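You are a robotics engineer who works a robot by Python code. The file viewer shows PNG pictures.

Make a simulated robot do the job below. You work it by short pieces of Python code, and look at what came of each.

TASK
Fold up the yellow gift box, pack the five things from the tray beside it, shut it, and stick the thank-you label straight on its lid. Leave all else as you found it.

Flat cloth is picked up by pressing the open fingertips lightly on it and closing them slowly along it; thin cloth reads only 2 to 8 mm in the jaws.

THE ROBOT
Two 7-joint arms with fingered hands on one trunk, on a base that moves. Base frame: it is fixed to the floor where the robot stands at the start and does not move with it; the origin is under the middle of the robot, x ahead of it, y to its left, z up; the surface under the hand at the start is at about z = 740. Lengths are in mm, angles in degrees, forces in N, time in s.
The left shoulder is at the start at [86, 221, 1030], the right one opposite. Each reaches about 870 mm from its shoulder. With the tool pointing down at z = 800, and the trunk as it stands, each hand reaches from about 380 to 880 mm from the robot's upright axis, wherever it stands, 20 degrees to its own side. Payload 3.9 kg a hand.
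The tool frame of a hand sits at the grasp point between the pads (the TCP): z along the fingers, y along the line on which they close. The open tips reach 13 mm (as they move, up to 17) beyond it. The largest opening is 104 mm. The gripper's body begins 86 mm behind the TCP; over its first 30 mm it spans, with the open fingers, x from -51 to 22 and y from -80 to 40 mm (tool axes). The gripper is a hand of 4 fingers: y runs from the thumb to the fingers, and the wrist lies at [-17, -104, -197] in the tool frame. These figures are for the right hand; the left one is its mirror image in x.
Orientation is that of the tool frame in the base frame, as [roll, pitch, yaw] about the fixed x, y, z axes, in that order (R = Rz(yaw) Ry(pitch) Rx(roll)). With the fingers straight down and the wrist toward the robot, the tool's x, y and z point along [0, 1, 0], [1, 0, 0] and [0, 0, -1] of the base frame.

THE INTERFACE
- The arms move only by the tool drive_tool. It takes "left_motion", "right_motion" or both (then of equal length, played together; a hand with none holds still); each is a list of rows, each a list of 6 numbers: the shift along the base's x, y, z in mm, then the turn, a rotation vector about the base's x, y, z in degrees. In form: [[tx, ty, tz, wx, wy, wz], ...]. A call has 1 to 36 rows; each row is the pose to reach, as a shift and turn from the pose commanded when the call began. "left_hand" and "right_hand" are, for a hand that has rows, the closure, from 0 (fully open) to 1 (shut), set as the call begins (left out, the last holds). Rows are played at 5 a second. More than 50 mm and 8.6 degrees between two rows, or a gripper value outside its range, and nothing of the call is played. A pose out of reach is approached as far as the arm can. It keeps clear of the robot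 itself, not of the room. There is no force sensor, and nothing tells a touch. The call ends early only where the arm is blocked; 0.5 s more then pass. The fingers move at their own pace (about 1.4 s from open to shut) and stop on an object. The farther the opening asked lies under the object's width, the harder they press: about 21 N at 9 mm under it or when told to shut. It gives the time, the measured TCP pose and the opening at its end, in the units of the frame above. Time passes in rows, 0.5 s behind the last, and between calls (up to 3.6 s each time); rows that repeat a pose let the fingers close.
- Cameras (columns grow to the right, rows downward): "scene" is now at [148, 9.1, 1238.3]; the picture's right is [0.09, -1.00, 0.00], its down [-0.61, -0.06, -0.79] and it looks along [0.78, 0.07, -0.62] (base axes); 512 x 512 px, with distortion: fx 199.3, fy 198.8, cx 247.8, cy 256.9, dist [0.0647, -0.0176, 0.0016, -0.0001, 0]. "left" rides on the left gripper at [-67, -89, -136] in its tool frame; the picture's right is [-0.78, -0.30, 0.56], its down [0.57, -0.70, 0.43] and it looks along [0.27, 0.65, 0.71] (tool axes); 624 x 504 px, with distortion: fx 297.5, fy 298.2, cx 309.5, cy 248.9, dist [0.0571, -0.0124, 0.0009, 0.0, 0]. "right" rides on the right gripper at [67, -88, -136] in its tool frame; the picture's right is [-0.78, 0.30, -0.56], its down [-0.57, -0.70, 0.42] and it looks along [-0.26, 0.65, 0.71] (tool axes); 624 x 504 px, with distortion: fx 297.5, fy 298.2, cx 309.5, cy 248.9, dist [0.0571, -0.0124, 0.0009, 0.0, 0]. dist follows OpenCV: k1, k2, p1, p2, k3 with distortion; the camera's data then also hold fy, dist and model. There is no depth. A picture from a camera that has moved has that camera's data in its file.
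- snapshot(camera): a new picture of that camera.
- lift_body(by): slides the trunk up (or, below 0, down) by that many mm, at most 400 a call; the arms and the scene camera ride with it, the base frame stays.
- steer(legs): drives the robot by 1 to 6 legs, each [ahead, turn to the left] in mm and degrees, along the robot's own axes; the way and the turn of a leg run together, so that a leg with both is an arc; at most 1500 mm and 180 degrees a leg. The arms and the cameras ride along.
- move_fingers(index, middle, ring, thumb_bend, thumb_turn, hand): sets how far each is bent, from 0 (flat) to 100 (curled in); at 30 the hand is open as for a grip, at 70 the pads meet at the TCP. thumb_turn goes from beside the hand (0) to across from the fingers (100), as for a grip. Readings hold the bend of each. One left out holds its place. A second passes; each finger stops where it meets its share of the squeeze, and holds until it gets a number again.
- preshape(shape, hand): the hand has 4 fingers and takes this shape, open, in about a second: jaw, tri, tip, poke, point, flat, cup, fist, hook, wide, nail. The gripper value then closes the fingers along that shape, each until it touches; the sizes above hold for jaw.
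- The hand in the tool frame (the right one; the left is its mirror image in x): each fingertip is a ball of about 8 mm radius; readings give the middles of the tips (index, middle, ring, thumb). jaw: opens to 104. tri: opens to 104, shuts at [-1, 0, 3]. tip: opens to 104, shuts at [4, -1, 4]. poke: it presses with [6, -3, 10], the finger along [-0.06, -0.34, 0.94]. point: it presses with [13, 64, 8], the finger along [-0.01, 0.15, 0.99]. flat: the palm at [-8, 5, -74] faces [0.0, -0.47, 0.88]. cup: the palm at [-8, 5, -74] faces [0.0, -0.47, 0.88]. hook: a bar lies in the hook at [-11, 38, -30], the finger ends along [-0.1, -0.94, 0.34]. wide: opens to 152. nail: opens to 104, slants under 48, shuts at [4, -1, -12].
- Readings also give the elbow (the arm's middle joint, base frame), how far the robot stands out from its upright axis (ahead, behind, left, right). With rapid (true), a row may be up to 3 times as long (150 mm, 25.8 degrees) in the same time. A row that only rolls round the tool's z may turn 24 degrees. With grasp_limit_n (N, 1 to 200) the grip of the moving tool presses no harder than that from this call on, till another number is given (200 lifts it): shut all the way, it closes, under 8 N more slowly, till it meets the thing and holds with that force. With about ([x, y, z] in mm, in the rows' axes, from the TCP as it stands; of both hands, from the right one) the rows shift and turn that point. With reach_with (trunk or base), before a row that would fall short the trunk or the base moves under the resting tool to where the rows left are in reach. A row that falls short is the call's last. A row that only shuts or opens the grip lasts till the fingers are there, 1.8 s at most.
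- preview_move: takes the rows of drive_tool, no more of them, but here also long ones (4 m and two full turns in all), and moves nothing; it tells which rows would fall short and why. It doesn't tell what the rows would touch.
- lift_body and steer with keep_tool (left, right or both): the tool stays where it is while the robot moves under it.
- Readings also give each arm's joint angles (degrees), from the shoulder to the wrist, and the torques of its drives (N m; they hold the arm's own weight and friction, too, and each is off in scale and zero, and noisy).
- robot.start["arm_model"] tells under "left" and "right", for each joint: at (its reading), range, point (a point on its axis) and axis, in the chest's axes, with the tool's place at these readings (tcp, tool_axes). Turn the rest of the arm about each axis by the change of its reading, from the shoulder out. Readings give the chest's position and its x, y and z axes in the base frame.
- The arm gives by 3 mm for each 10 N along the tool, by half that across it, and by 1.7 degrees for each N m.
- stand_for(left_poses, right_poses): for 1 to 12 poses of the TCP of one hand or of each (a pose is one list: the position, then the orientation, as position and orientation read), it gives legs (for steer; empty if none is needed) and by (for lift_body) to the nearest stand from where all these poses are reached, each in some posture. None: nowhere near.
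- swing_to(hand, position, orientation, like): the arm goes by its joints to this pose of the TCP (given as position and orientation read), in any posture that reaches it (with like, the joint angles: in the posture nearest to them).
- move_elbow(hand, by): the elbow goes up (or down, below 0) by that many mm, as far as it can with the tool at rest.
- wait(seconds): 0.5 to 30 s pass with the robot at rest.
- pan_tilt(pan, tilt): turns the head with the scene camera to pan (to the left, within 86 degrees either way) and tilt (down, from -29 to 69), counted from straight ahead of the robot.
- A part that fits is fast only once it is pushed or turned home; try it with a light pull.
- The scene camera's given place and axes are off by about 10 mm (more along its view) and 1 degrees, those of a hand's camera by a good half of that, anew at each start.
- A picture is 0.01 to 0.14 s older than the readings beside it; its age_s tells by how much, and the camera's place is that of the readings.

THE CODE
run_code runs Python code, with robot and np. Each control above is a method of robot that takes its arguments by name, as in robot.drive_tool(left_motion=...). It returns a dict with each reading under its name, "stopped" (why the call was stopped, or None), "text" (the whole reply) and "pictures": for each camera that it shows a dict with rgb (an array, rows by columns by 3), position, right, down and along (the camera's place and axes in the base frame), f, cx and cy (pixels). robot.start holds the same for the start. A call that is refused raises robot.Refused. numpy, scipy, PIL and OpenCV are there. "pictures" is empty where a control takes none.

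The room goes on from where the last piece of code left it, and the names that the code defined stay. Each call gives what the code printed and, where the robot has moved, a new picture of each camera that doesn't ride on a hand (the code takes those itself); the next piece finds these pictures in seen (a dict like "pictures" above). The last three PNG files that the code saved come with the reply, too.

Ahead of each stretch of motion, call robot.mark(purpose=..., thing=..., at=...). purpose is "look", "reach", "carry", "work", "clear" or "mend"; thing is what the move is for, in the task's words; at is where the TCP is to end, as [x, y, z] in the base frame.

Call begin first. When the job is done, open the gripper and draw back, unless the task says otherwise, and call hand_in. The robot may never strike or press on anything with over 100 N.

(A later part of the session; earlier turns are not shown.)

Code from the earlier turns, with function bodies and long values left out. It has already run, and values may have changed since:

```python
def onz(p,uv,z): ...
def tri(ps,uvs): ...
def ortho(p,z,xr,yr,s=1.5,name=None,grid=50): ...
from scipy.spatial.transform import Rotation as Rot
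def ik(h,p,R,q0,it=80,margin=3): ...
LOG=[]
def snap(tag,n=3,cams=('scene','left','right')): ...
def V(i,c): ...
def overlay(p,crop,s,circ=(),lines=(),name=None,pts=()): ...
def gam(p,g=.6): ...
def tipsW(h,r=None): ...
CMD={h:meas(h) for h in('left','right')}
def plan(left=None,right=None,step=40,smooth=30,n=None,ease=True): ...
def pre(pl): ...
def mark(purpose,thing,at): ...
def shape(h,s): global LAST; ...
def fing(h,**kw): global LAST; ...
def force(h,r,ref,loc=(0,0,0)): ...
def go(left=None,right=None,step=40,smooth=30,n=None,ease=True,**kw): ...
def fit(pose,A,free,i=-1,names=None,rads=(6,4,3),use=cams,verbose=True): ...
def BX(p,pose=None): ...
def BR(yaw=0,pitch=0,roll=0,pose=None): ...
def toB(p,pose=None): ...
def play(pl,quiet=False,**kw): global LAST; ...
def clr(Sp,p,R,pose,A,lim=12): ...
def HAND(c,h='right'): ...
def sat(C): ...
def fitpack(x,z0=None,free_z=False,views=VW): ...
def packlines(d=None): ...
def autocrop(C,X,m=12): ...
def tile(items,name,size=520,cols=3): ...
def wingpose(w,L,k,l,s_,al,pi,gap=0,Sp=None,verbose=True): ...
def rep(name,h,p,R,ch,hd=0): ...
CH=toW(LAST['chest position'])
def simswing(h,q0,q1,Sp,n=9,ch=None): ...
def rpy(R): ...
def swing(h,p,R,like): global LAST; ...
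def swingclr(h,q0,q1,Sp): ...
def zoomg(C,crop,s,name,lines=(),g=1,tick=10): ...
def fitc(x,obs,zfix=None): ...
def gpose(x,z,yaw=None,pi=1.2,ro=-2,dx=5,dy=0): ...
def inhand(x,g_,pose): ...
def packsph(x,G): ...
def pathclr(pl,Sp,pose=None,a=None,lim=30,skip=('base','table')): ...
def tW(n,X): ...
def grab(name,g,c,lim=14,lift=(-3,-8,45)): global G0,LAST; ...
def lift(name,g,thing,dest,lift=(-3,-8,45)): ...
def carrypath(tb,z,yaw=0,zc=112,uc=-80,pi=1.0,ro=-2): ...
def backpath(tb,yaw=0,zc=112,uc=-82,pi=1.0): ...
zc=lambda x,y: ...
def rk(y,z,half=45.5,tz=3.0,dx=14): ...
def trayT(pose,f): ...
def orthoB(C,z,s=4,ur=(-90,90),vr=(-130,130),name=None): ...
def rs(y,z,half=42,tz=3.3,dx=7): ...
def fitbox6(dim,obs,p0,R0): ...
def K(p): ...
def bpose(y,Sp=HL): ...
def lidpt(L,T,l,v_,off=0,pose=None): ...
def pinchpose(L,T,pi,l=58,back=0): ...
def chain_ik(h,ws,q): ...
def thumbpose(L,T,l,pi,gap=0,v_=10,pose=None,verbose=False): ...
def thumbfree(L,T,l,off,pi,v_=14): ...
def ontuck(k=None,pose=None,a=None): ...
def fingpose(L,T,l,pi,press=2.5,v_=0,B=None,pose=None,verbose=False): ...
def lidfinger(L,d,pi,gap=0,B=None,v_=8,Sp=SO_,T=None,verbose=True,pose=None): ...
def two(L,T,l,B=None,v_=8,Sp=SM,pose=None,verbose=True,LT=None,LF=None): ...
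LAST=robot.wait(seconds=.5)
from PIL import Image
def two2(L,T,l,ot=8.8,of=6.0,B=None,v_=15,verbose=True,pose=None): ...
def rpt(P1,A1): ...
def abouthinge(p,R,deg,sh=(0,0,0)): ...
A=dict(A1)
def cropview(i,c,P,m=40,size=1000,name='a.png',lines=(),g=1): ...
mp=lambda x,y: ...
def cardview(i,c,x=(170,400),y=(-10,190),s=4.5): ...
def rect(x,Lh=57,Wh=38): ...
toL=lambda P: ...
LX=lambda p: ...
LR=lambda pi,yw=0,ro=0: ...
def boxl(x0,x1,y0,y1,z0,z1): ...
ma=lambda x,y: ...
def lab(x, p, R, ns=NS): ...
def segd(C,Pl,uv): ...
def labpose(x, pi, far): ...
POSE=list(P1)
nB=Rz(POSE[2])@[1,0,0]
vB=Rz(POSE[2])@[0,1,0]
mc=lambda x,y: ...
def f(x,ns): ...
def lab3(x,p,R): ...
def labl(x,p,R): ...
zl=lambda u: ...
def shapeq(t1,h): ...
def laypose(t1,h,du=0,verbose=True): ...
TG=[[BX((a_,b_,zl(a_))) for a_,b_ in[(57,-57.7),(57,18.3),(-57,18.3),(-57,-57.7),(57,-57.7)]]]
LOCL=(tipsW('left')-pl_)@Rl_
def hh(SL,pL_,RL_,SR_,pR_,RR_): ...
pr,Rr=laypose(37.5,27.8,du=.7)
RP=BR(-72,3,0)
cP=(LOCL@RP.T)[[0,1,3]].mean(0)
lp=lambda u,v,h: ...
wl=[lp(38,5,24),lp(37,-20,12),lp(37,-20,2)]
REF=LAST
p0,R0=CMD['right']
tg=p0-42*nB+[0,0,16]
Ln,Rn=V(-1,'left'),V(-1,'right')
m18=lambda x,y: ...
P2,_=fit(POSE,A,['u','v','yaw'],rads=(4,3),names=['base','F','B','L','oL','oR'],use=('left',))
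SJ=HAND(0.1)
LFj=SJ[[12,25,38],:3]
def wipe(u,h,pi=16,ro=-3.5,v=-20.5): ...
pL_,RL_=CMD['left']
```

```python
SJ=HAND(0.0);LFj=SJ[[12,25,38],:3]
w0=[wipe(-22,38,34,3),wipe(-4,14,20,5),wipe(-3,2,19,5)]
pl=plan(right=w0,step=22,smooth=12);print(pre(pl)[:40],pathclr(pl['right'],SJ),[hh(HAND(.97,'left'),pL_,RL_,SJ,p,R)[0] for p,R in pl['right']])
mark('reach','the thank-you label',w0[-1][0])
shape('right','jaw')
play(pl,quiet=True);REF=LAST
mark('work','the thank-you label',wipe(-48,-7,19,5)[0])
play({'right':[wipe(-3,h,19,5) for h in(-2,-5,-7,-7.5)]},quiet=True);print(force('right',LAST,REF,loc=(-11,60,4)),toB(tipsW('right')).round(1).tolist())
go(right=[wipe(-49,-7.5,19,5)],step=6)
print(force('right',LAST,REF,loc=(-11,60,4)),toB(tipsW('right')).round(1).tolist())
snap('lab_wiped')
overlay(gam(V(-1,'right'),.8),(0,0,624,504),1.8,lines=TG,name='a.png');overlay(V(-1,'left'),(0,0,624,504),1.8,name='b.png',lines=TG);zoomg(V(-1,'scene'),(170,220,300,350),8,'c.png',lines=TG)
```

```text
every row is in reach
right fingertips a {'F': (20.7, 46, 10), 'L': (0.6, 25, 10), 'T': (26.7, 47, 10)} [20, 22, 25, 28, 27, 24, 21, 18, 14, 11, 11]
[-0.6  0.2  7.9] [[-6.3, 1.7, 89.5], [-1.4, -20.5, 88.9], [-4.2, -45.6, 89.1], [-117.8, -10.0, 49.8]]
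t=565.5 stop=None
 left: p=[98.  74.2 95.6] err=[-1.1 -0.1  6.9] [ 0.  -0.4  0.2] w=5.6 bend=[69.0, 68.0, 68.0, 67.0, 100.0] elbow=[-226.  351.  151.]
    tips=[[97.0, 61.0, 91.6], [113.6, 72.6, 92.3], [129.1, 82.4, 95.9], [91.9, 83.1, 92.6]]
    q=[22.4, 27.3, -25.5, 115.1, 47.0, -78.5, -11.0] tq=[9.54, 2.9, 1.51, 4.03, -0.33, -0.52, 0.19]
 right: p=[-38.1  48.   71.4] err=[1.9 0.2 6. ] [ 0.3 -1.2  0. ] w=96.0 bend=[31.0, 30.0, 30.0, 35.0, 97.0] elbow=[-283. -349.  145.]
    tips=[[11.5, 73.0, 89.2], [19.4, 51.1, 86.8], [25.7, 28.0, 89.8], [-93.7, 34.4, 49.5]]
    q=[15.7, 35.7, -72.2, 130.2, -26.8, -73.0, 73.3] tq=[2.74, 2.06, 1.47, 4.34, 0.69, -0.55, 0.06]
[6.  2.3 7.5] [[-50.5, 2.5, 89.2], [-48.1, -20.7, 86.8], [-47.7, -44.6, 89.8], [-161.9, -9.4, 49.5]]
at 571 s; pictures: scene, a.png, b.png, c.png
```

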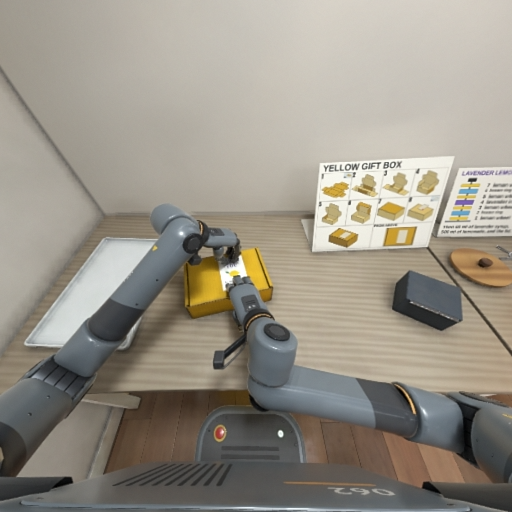

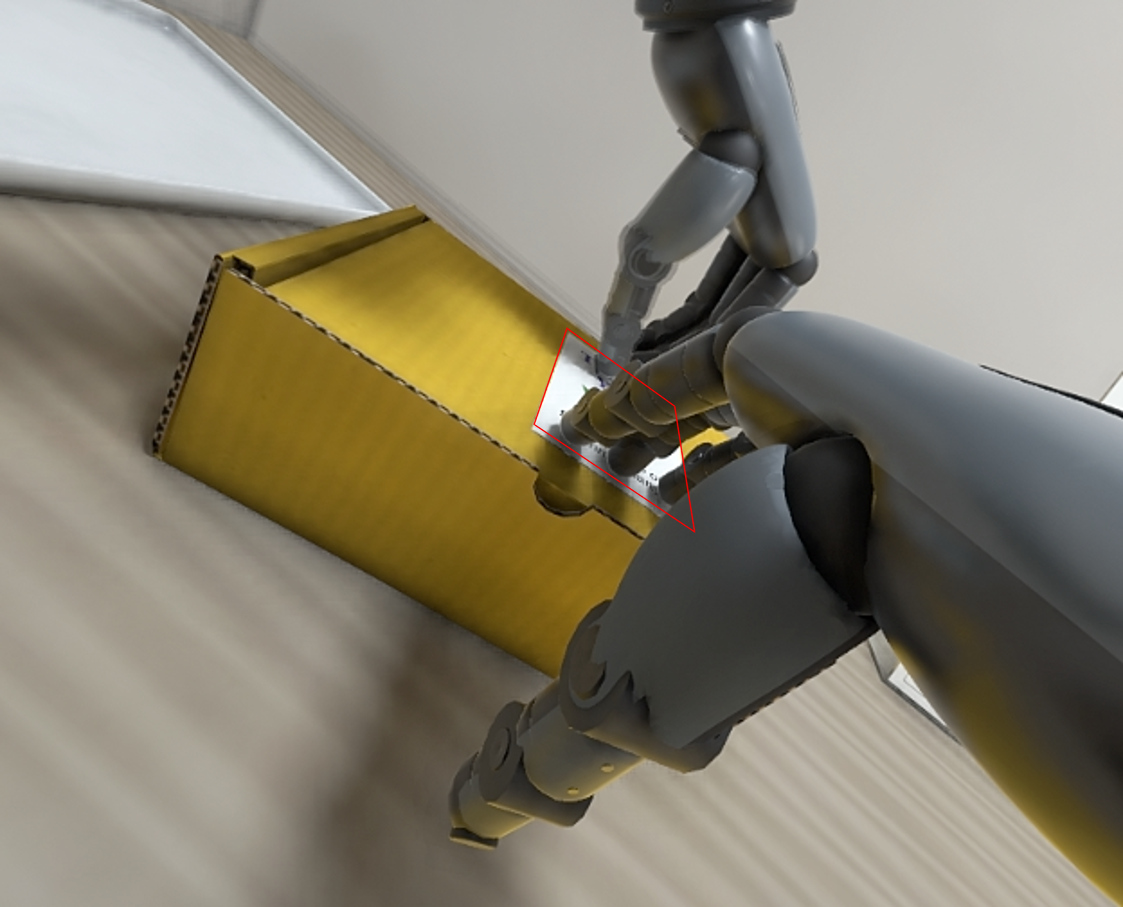

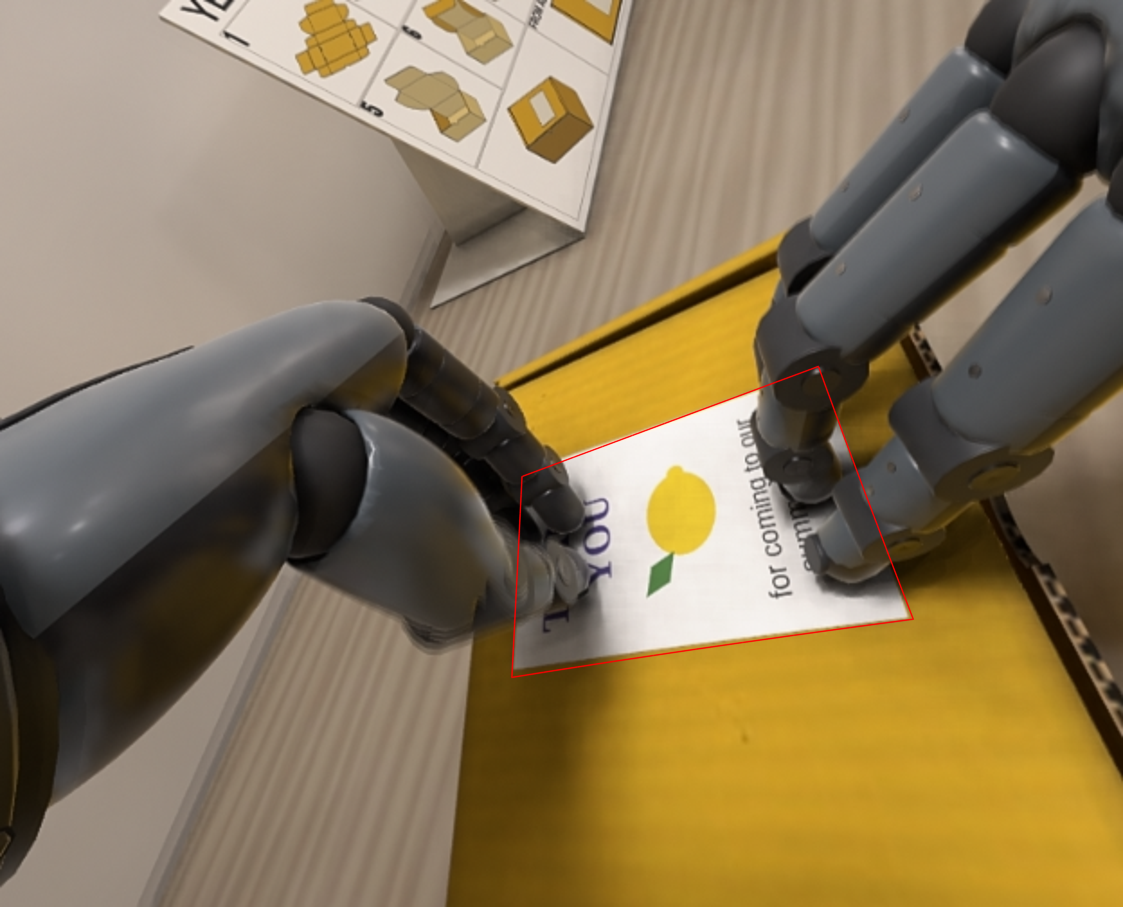

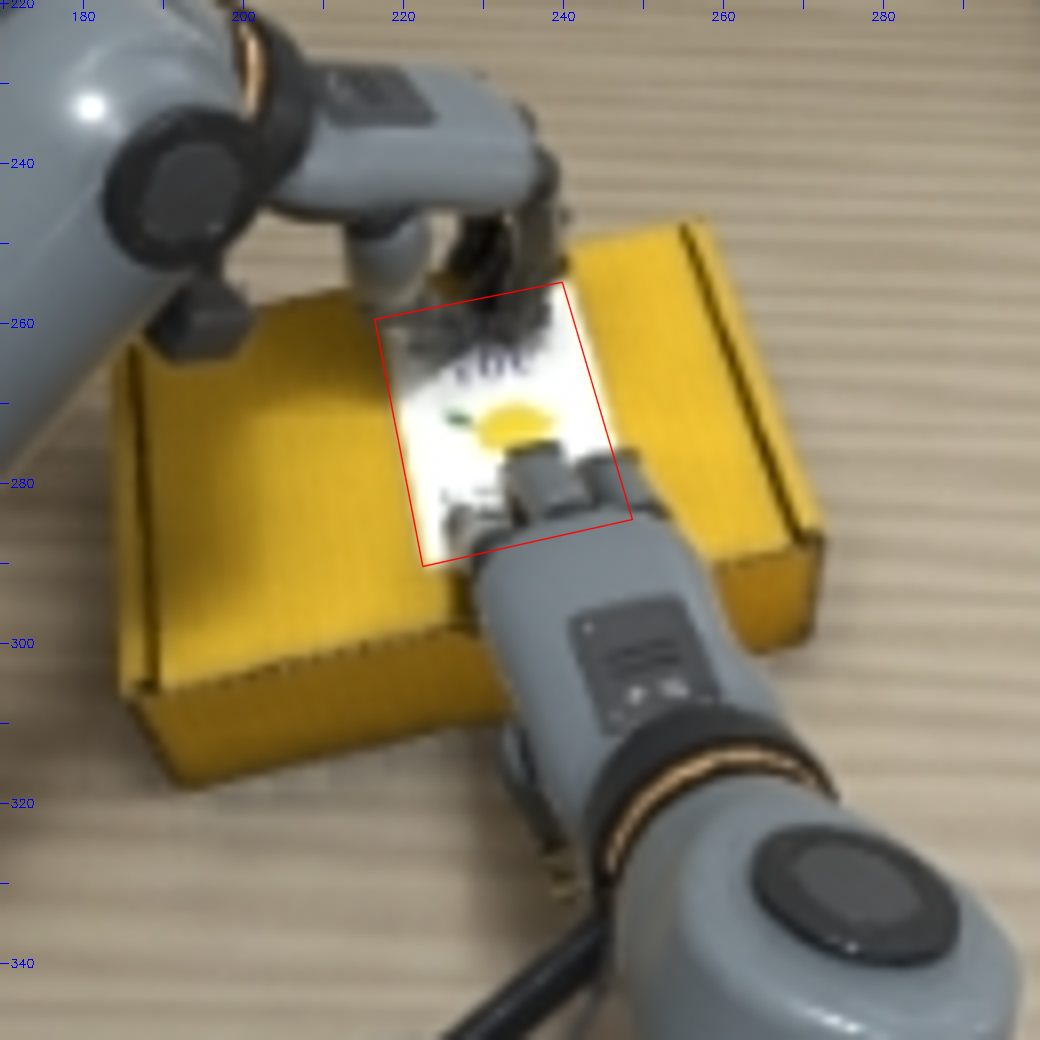

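```python
pL_,RL_=CMD['left'];pR_,RR_=CMD['right']
wl=[(pL_+[0,0,30],RL_),(BX((50,45,150)),BR(-72,0,5)),(BX((52,105,165)),BR(-72,0,5))]
wr=[(pR_+[0,0,32],RR_),(BX((-125,-70,135)),BR(0,30,3)),(BX((-120,-150,150)),BR(0,36,0))]
pl=plan(left=wl,right=wr,step=20,smooth=12);print(pre(pl)[:300],pathclr(pl['right'],SJ),pathclr(pl['left'],HAND(.97,'left')))
```

```text
right hand would fall short: row 10, 11, 12 (row 10: joint 4 at its end (1 is at the shoulder); short by 9.0 mm and 1.0 degrees; the last pose is in reach with the trunk moved by 50.0 mm; with reach_with the robot looks for a place from which the rows are in reach)
left fingertips at the last pose,  {'F': (26.7, 12, 0), 'L': (-0.1, 25, 0), 'T': (21.3, 12, 0)} {'B': (9.9, 38, 0), 'L': (1.4, 25, 0)}
at 573 s; pictures: scene
```

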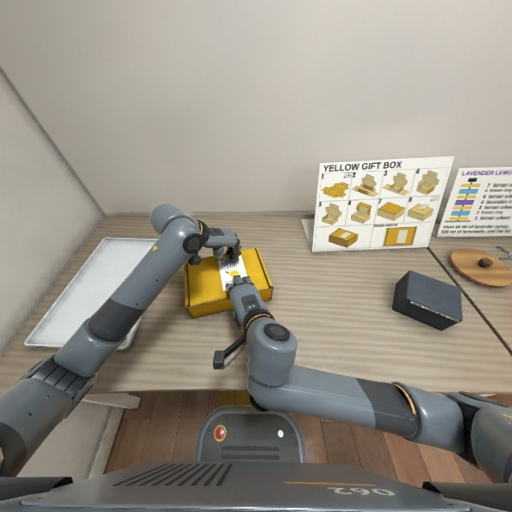

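```python
mark('clear','the thank-you label',pR_+[0,0,36])
go(left=[(pL_+[0,0,22],RL_),(pL_+[0,0,42]+22*vB,RL_)],right=[(pR_+[0,0,20],RR_),(pR_+[0,0,36]-12*vB,BR(0,25,4))],step=14,smooth=10)
snap('lab_free')
overlay(gam(V(-1,'right'),.8),(150,130,450,380),3.6,name='a.png');overlay(V(-1,'left'),(240,120,560,400),3.5,name='b.png');zoomg(V(-1,'scene'),(170,220,300,350),8,'c.png',lines=TG)
```

```text
t=575.8 stop=None
 left: p=[ 94.2  95.  129.8] err=[ 0.4 -0.7 -0.9] [-0.  -0.1  0.4] w=5.5 bend=[69.0, 68.0, 68.0, 68.0, 100.0] elbow=[-221.  362.  162.]
    tips=[[93.2, 81.8, 125.8], [109.7, 93.4, 126.5], [125.3, 103.2, 129.9], [88.0, 103.8, 126.8]]
    q=[23.2, 29.7, -21.2, 119.1, 51.3, -83.3, -9.9] tq=[16.48, 2.67, 5.16, 7.17, -0.43, 0.88, 0.35]
 right: p=[-37.7  35.7 101.7] err=[-0.7 -0.5  0.3] [ 0.1 -0.   0.1] w=96.2 bend=[31.0, 30.0, 30.0, 35.0, 97.0] elbow=[-284. -359.  152.]
    tips=[[10.3, 60.3, 123.8], [20.0, 39.5, 122.4], [24.2, 15.2, 125.3], [-91.3, 22.6, 75.1]]
    q=[15.7, 38.5, -72.2, 134.5, -31.0, -73.9, 73.6] tq=[5.85, 0.06, 4.38, 7.13, -1.47, 0.31, 0.12]
at 581 s; pictures: scene, a.png, b.png, c.png
```

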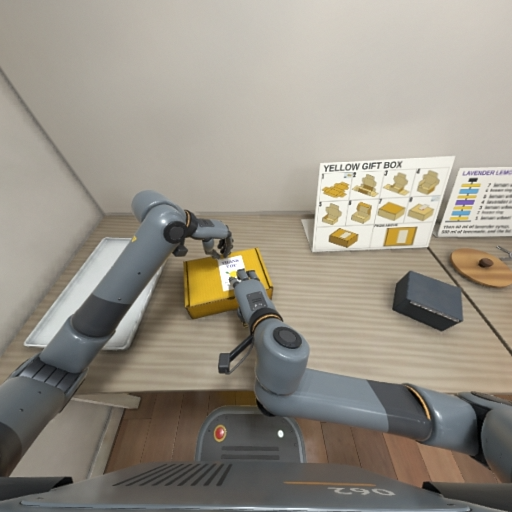

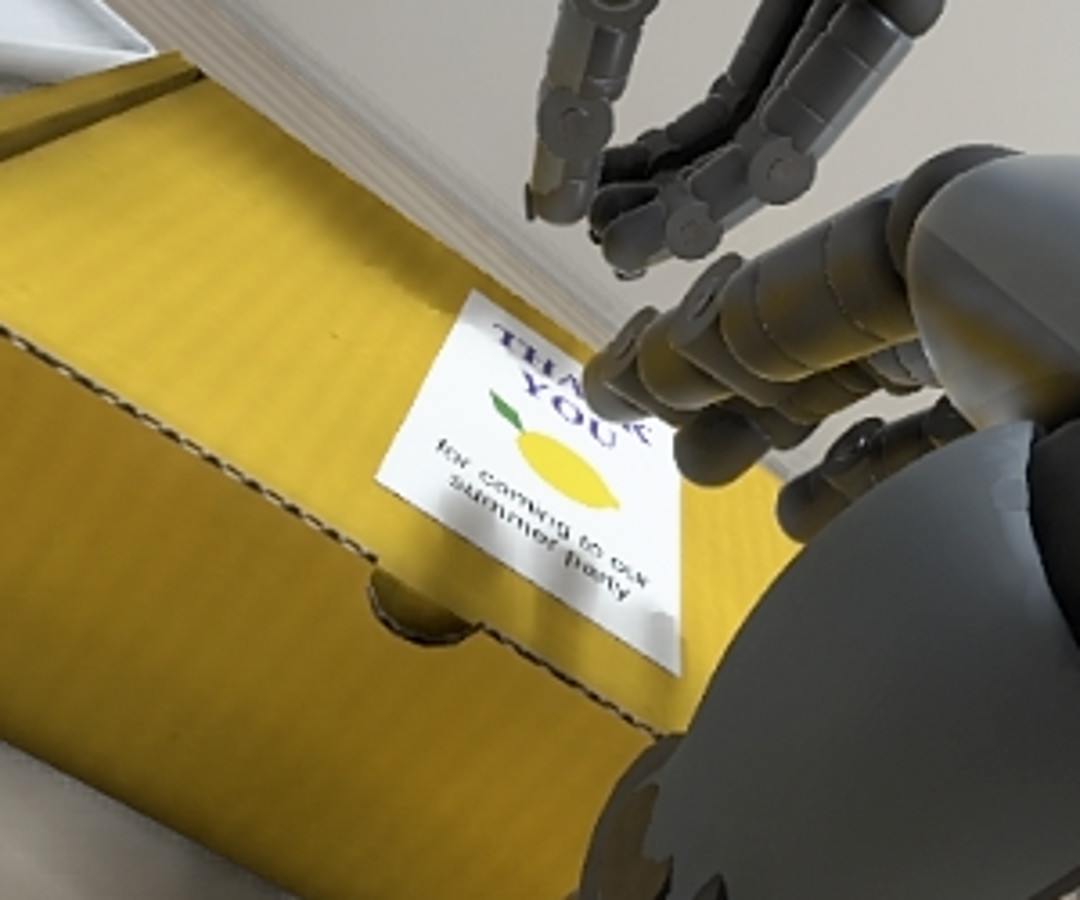

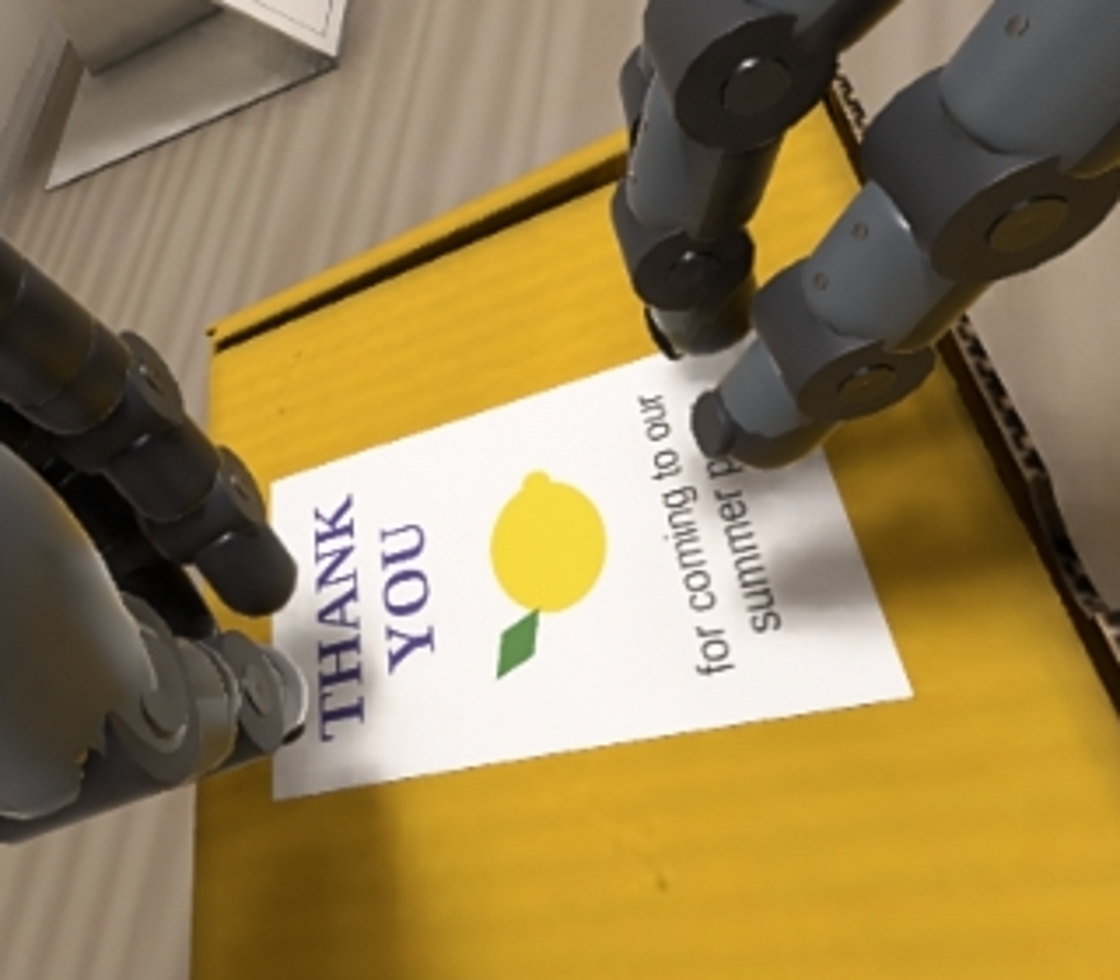

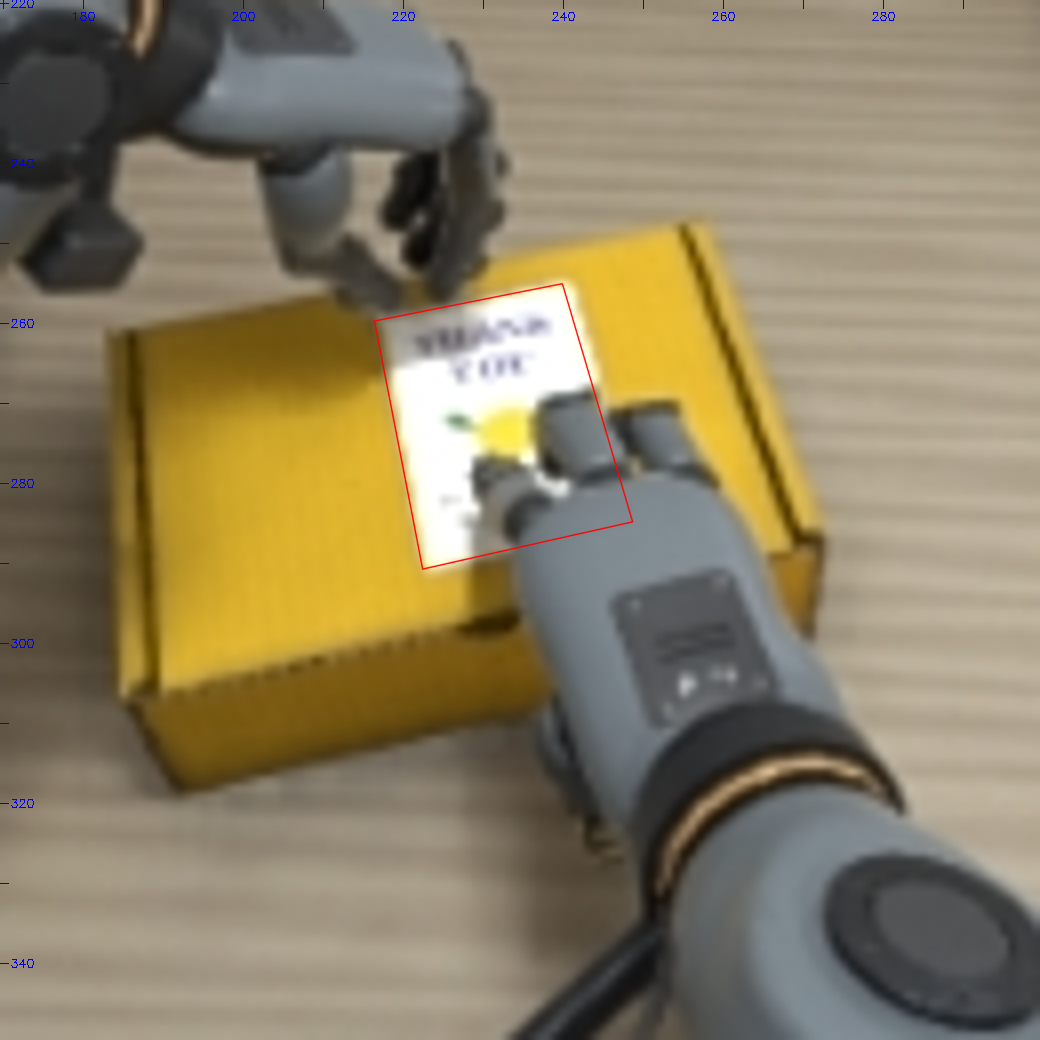

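```python
pL_,RL_=CMD['left'];pR_,RR_=CMD['right']
wl=[(BX((45,80,165)),BR(-70,0,5)),(BX((25,190,200)),BR(-66,5,5))]
wr=[(BX((-85,-110,135)),BR(0,36,2)),(BX((-45,-250,160)),BR(4,50,0))]
pl=plan(left=wl,right=wr,step=30,smooth=30);t=pre(pl);print(t[:300],pathclr(pl['right'],SJ),pathclr(pl['left'],HAND(.3,'left')),[hh(HAND(.5,'left'),*a,SJ,*b)[0] for a,b in zip(pl['left'],pl['right'])])
if t.startswith('every'):
    mark('clear','the yellow gift box',wr[-1][0])
    play(pl,left_hand=0.)
    snap('final')
    P1,A1=fit(POSE,A,['u','v','yaw','L','B','F'],rads=(4,3),names=['base','F','B','L','oL','oR'])
    overlay(gam(V(-1,'right'),.8),(0,0,624,504),1.8,name='a.png');overlay(V(-1,'left'),(0,0,624,504),1.8,name='b.png');zoomg(V(-1,'scene'),(170,220,300,350),8,'c.png')
```

```text
every row is in reach
left fingertips at the last pose, as now bent (base frame): [[499.0, 516.0, 937.0], [512.0, 530.0, 939.0], [525.0, 543.0, 944.0], [490.0, 536.0, 937.0]]
right fingertips at the last pose, as now bent (base frame): [[624.0, 121.0, 943.0], [637.0, 102.0, 944.0], [644.0, 79.0, 947 {} {} [71, 80, 102, 134, 170, 210, 253, 297, 340, 365]
t=586.3 stop=None
 left: p=[ 39.  273.4 199.8] err=[-0.1  0.2 -0.2] [ 0.1  0.1 -0.2] w=150.9 bend=[14.0, 16.0, 12.0, 0.0, 96.0] elbow=[-306.  425.  170.]
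    tips=[[76.6, 199.2, 219.8], [97.7, 214.0, 220.8], [117.6, 230.2, 227.3], [-14.4, 340.4, 206.9]]
    q=[6.5, 39.4, 11.6, 134.1, 67.6, -93.4, -18.8] tq=[11.89, 5.82, 4.76, 5.63, -0.34, 0.98, 0.34]
 right: p=[  78.1 -170.9  160. ] err=[-0.  -0.3  0. ] [-0.1 -0.  -0.2] w=96.2 bend=[31.0, 30.0, 30.0, 35.0, 97.0] elbow=[-374. -478.  280.]
    tips=[[111.6, -147.5, 201.7], [121.6, -168.1, 203.3], [125.0, -192.5, 206.3], [41.1, -182.6, 112.5]]
    q=[-6.5, 72.4, -29.9, 123.4, -67.6, -26.8, 125.6] tq=[6.94, 7.92, 7.5, 4.8, 0.08, -0.71, 0.08]
{'u': 63.3, 'v': 82.1, 'yaw': 14.0, 'L': 88.6, 'B': 93.7, 'F': 89.4} {'scene': 262, 'left': 176, 'right': 14} med 0.27
at 591 s; pictures: scene, a.png, b.png, c.png
```

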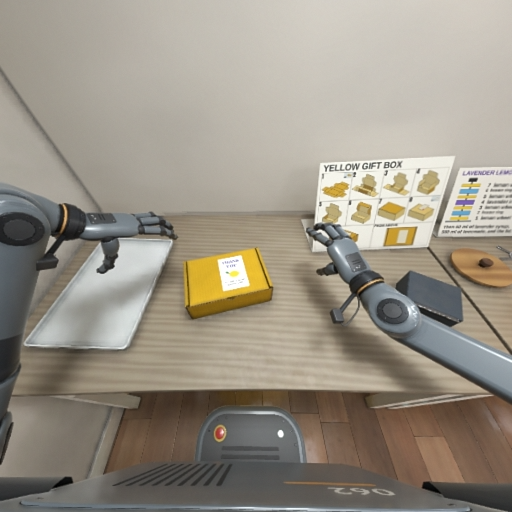

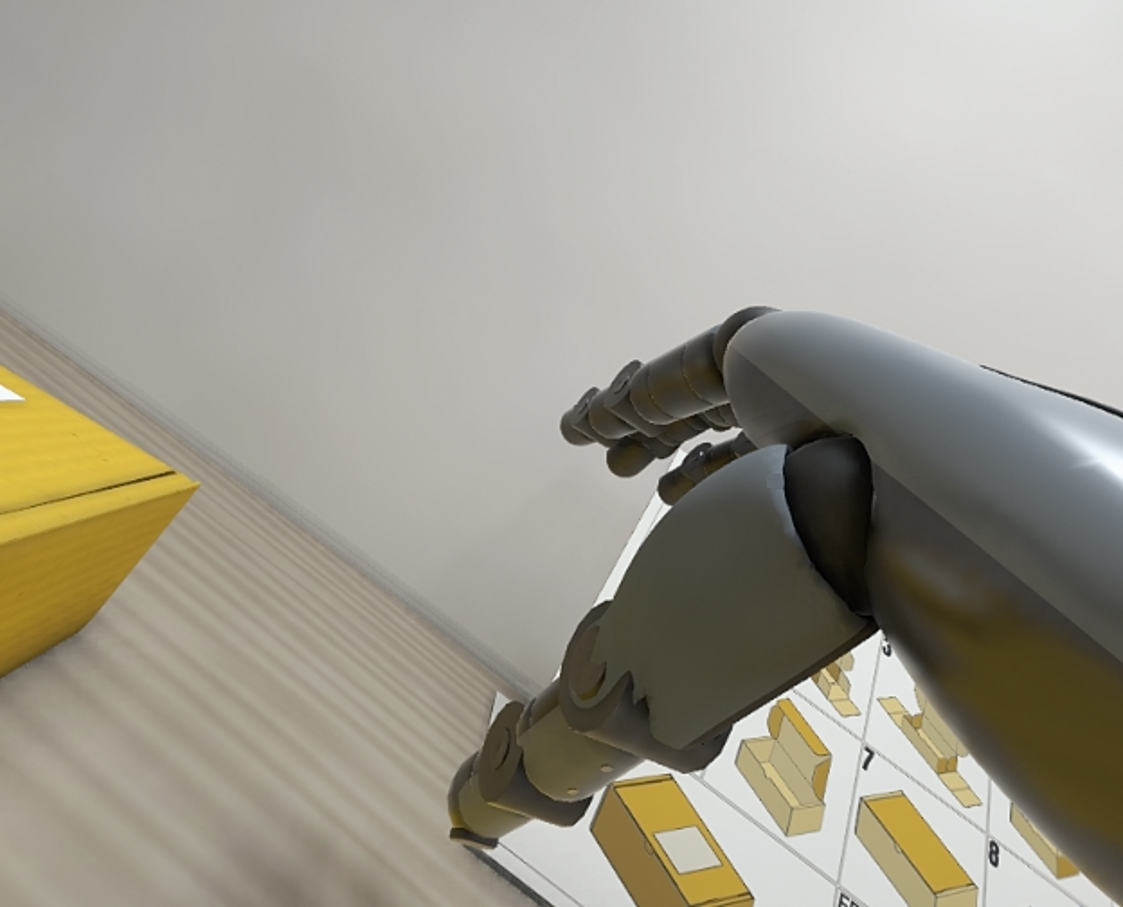

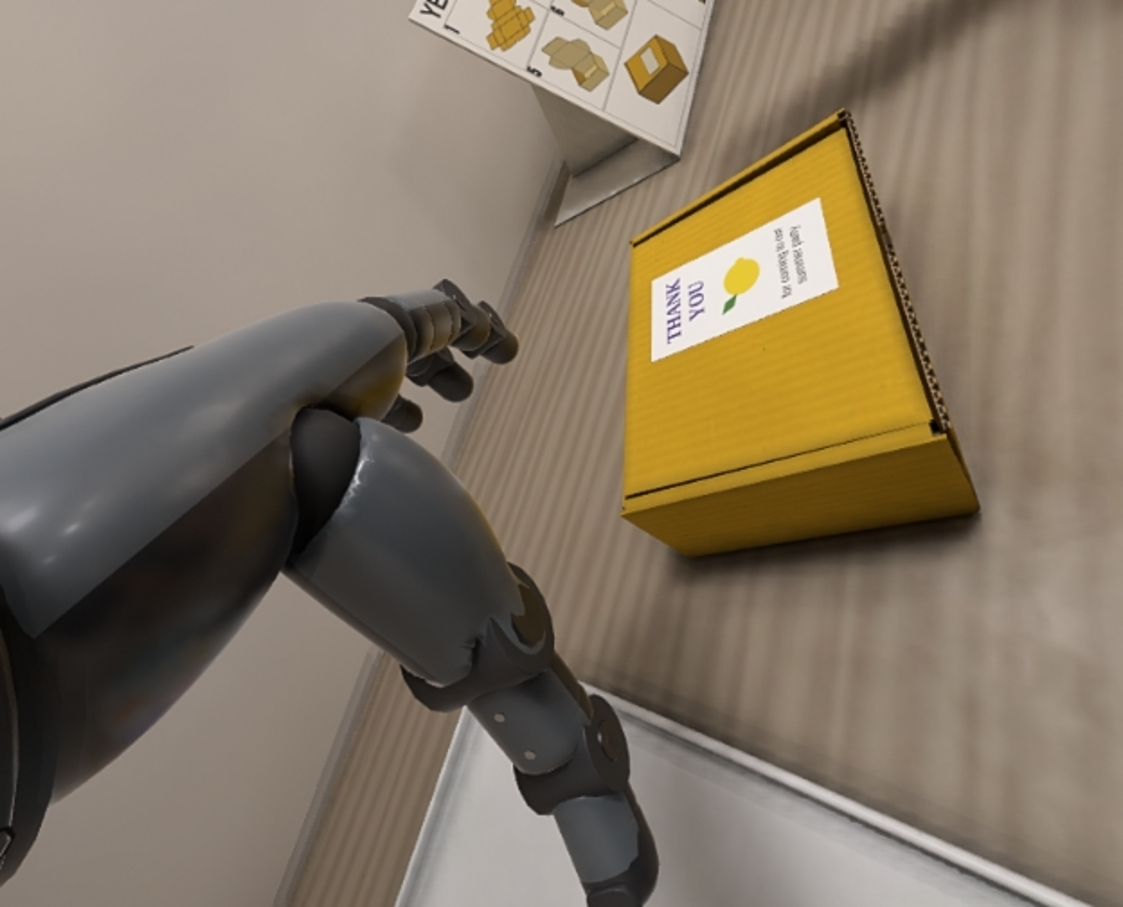

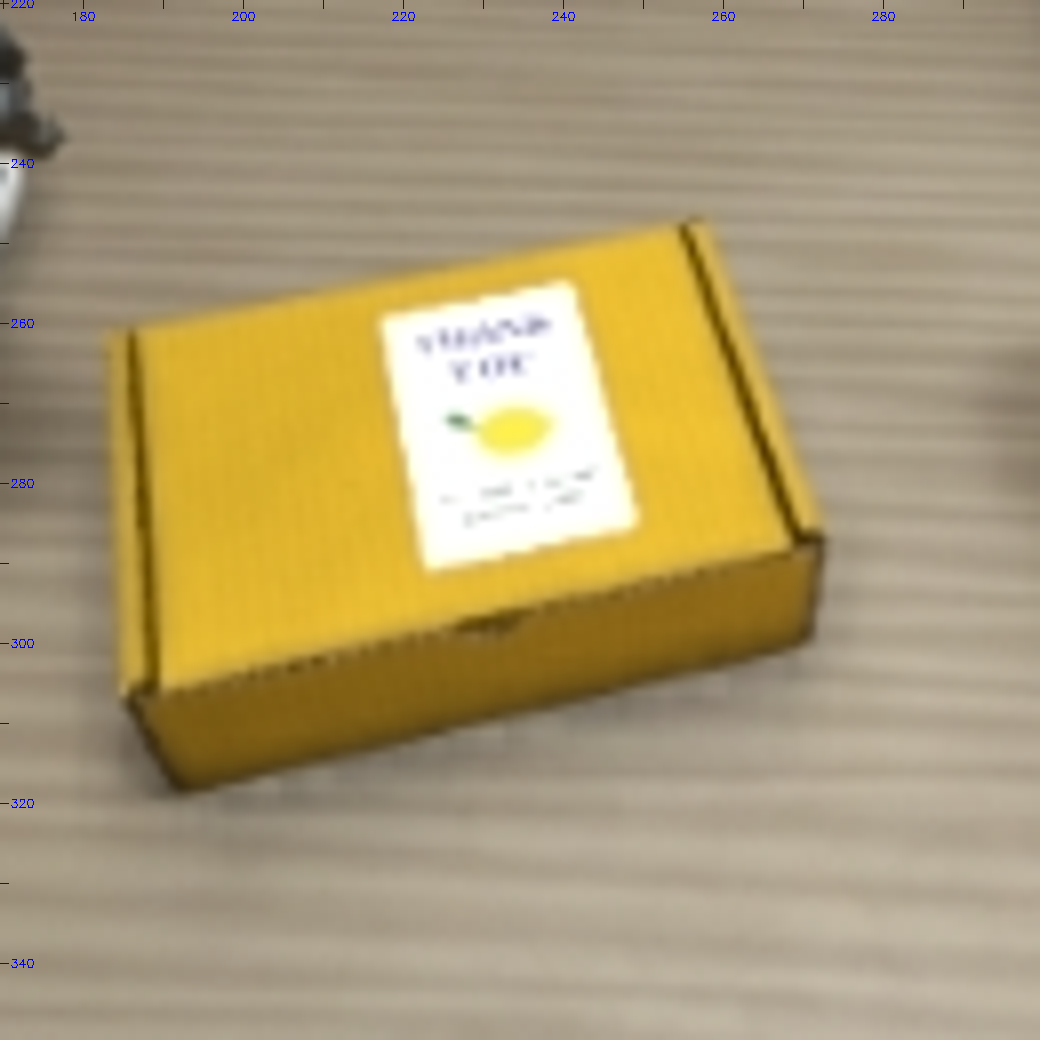

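```python
Ln=V(-1,'left');P2,_=fit(POSE,A,['u','v','yaw'],rads=(4,3),names=['base','F','B','L','oL','oR'],use=('left',))
Q=np.array([toB(onz(Ln,[m18(*c)],z)[0],P2) for c,z in[((652,281),83.6),((651,362),83.6),((839,287),81.3),((820,197),81.3)]]);print(Q.round(1),Q.mean(0).round(1))
print('skew',np.degrees(np.arctan2((Q[0]+Q[1]-Q[2]-Q[3])[1],(Q[0]+Q[1]-Q[2]-Q[3])[0])).round(1),np.degrees(np.arctan2(-(Q[1]+Q[2]-Q[0]-Q[3])[0],(Q[1]+Q[2]-Q[0]-Q[3])[1])).round(1))
i0=[i for i,d in enumerate(LOG) if d['tag']=='stand'][0]
im=[ortho(V(i,'scene'),10,(-230,430),(-900,650),s=.75,grid=100) for i in(i0,-1)]
Image.fromarray(np.concatenate(im,0)).save('a.png')
```

```text
{'u': 59.4, 'v': 83.4, 'yaw': 13.6} {'left': 160} med 0.22
[[ 56.8 -59.1  83.6]
 [ 57.1  16.4  83.6]
 [-56.6  18.3  81.3]
 [-57.2 -56.1  81.3]] [  0.  -20.1  82.4]
skew -1.2 -0.4
at 591 s; pictures: a.png
```

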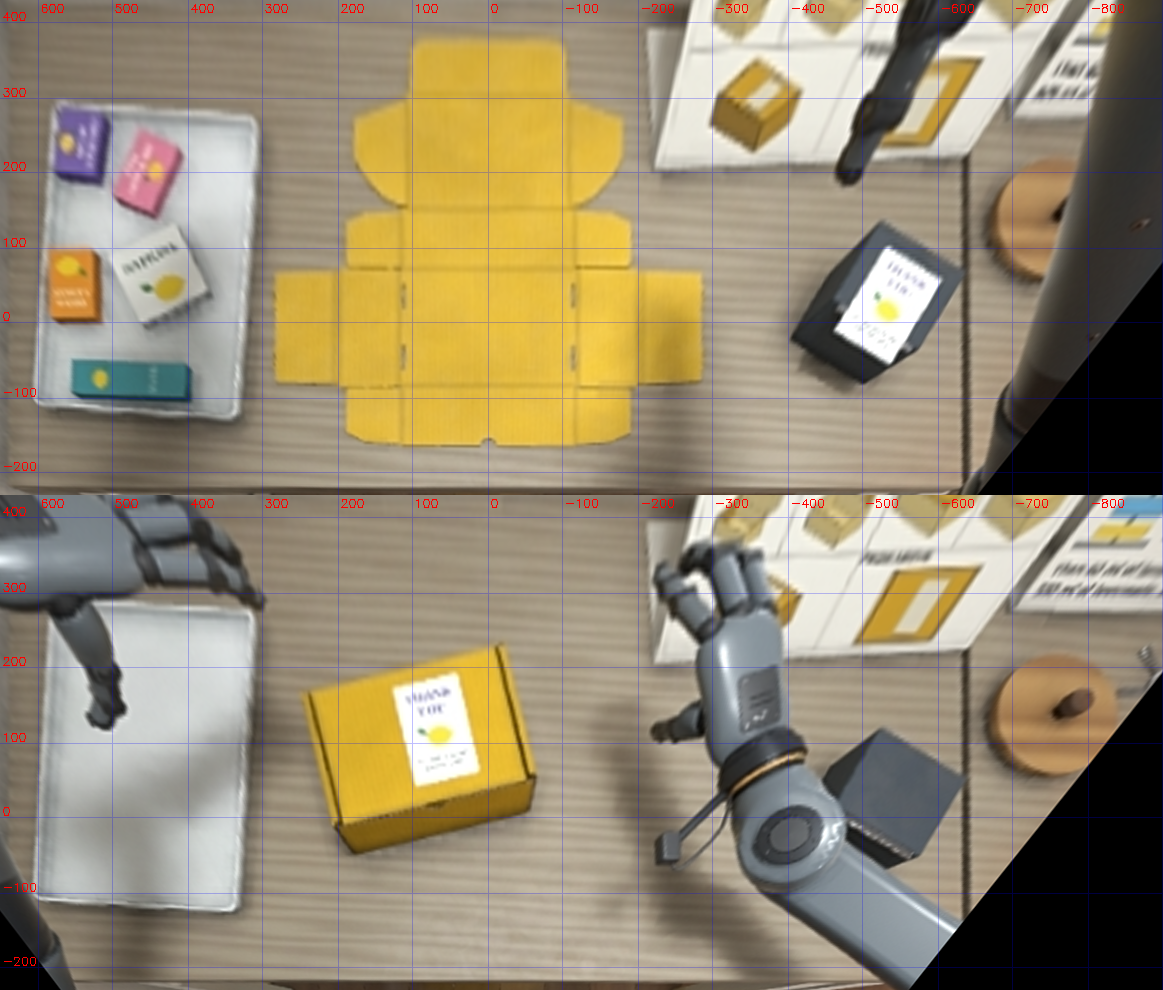

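Request:
hand_in()

```text
Handed in.
```

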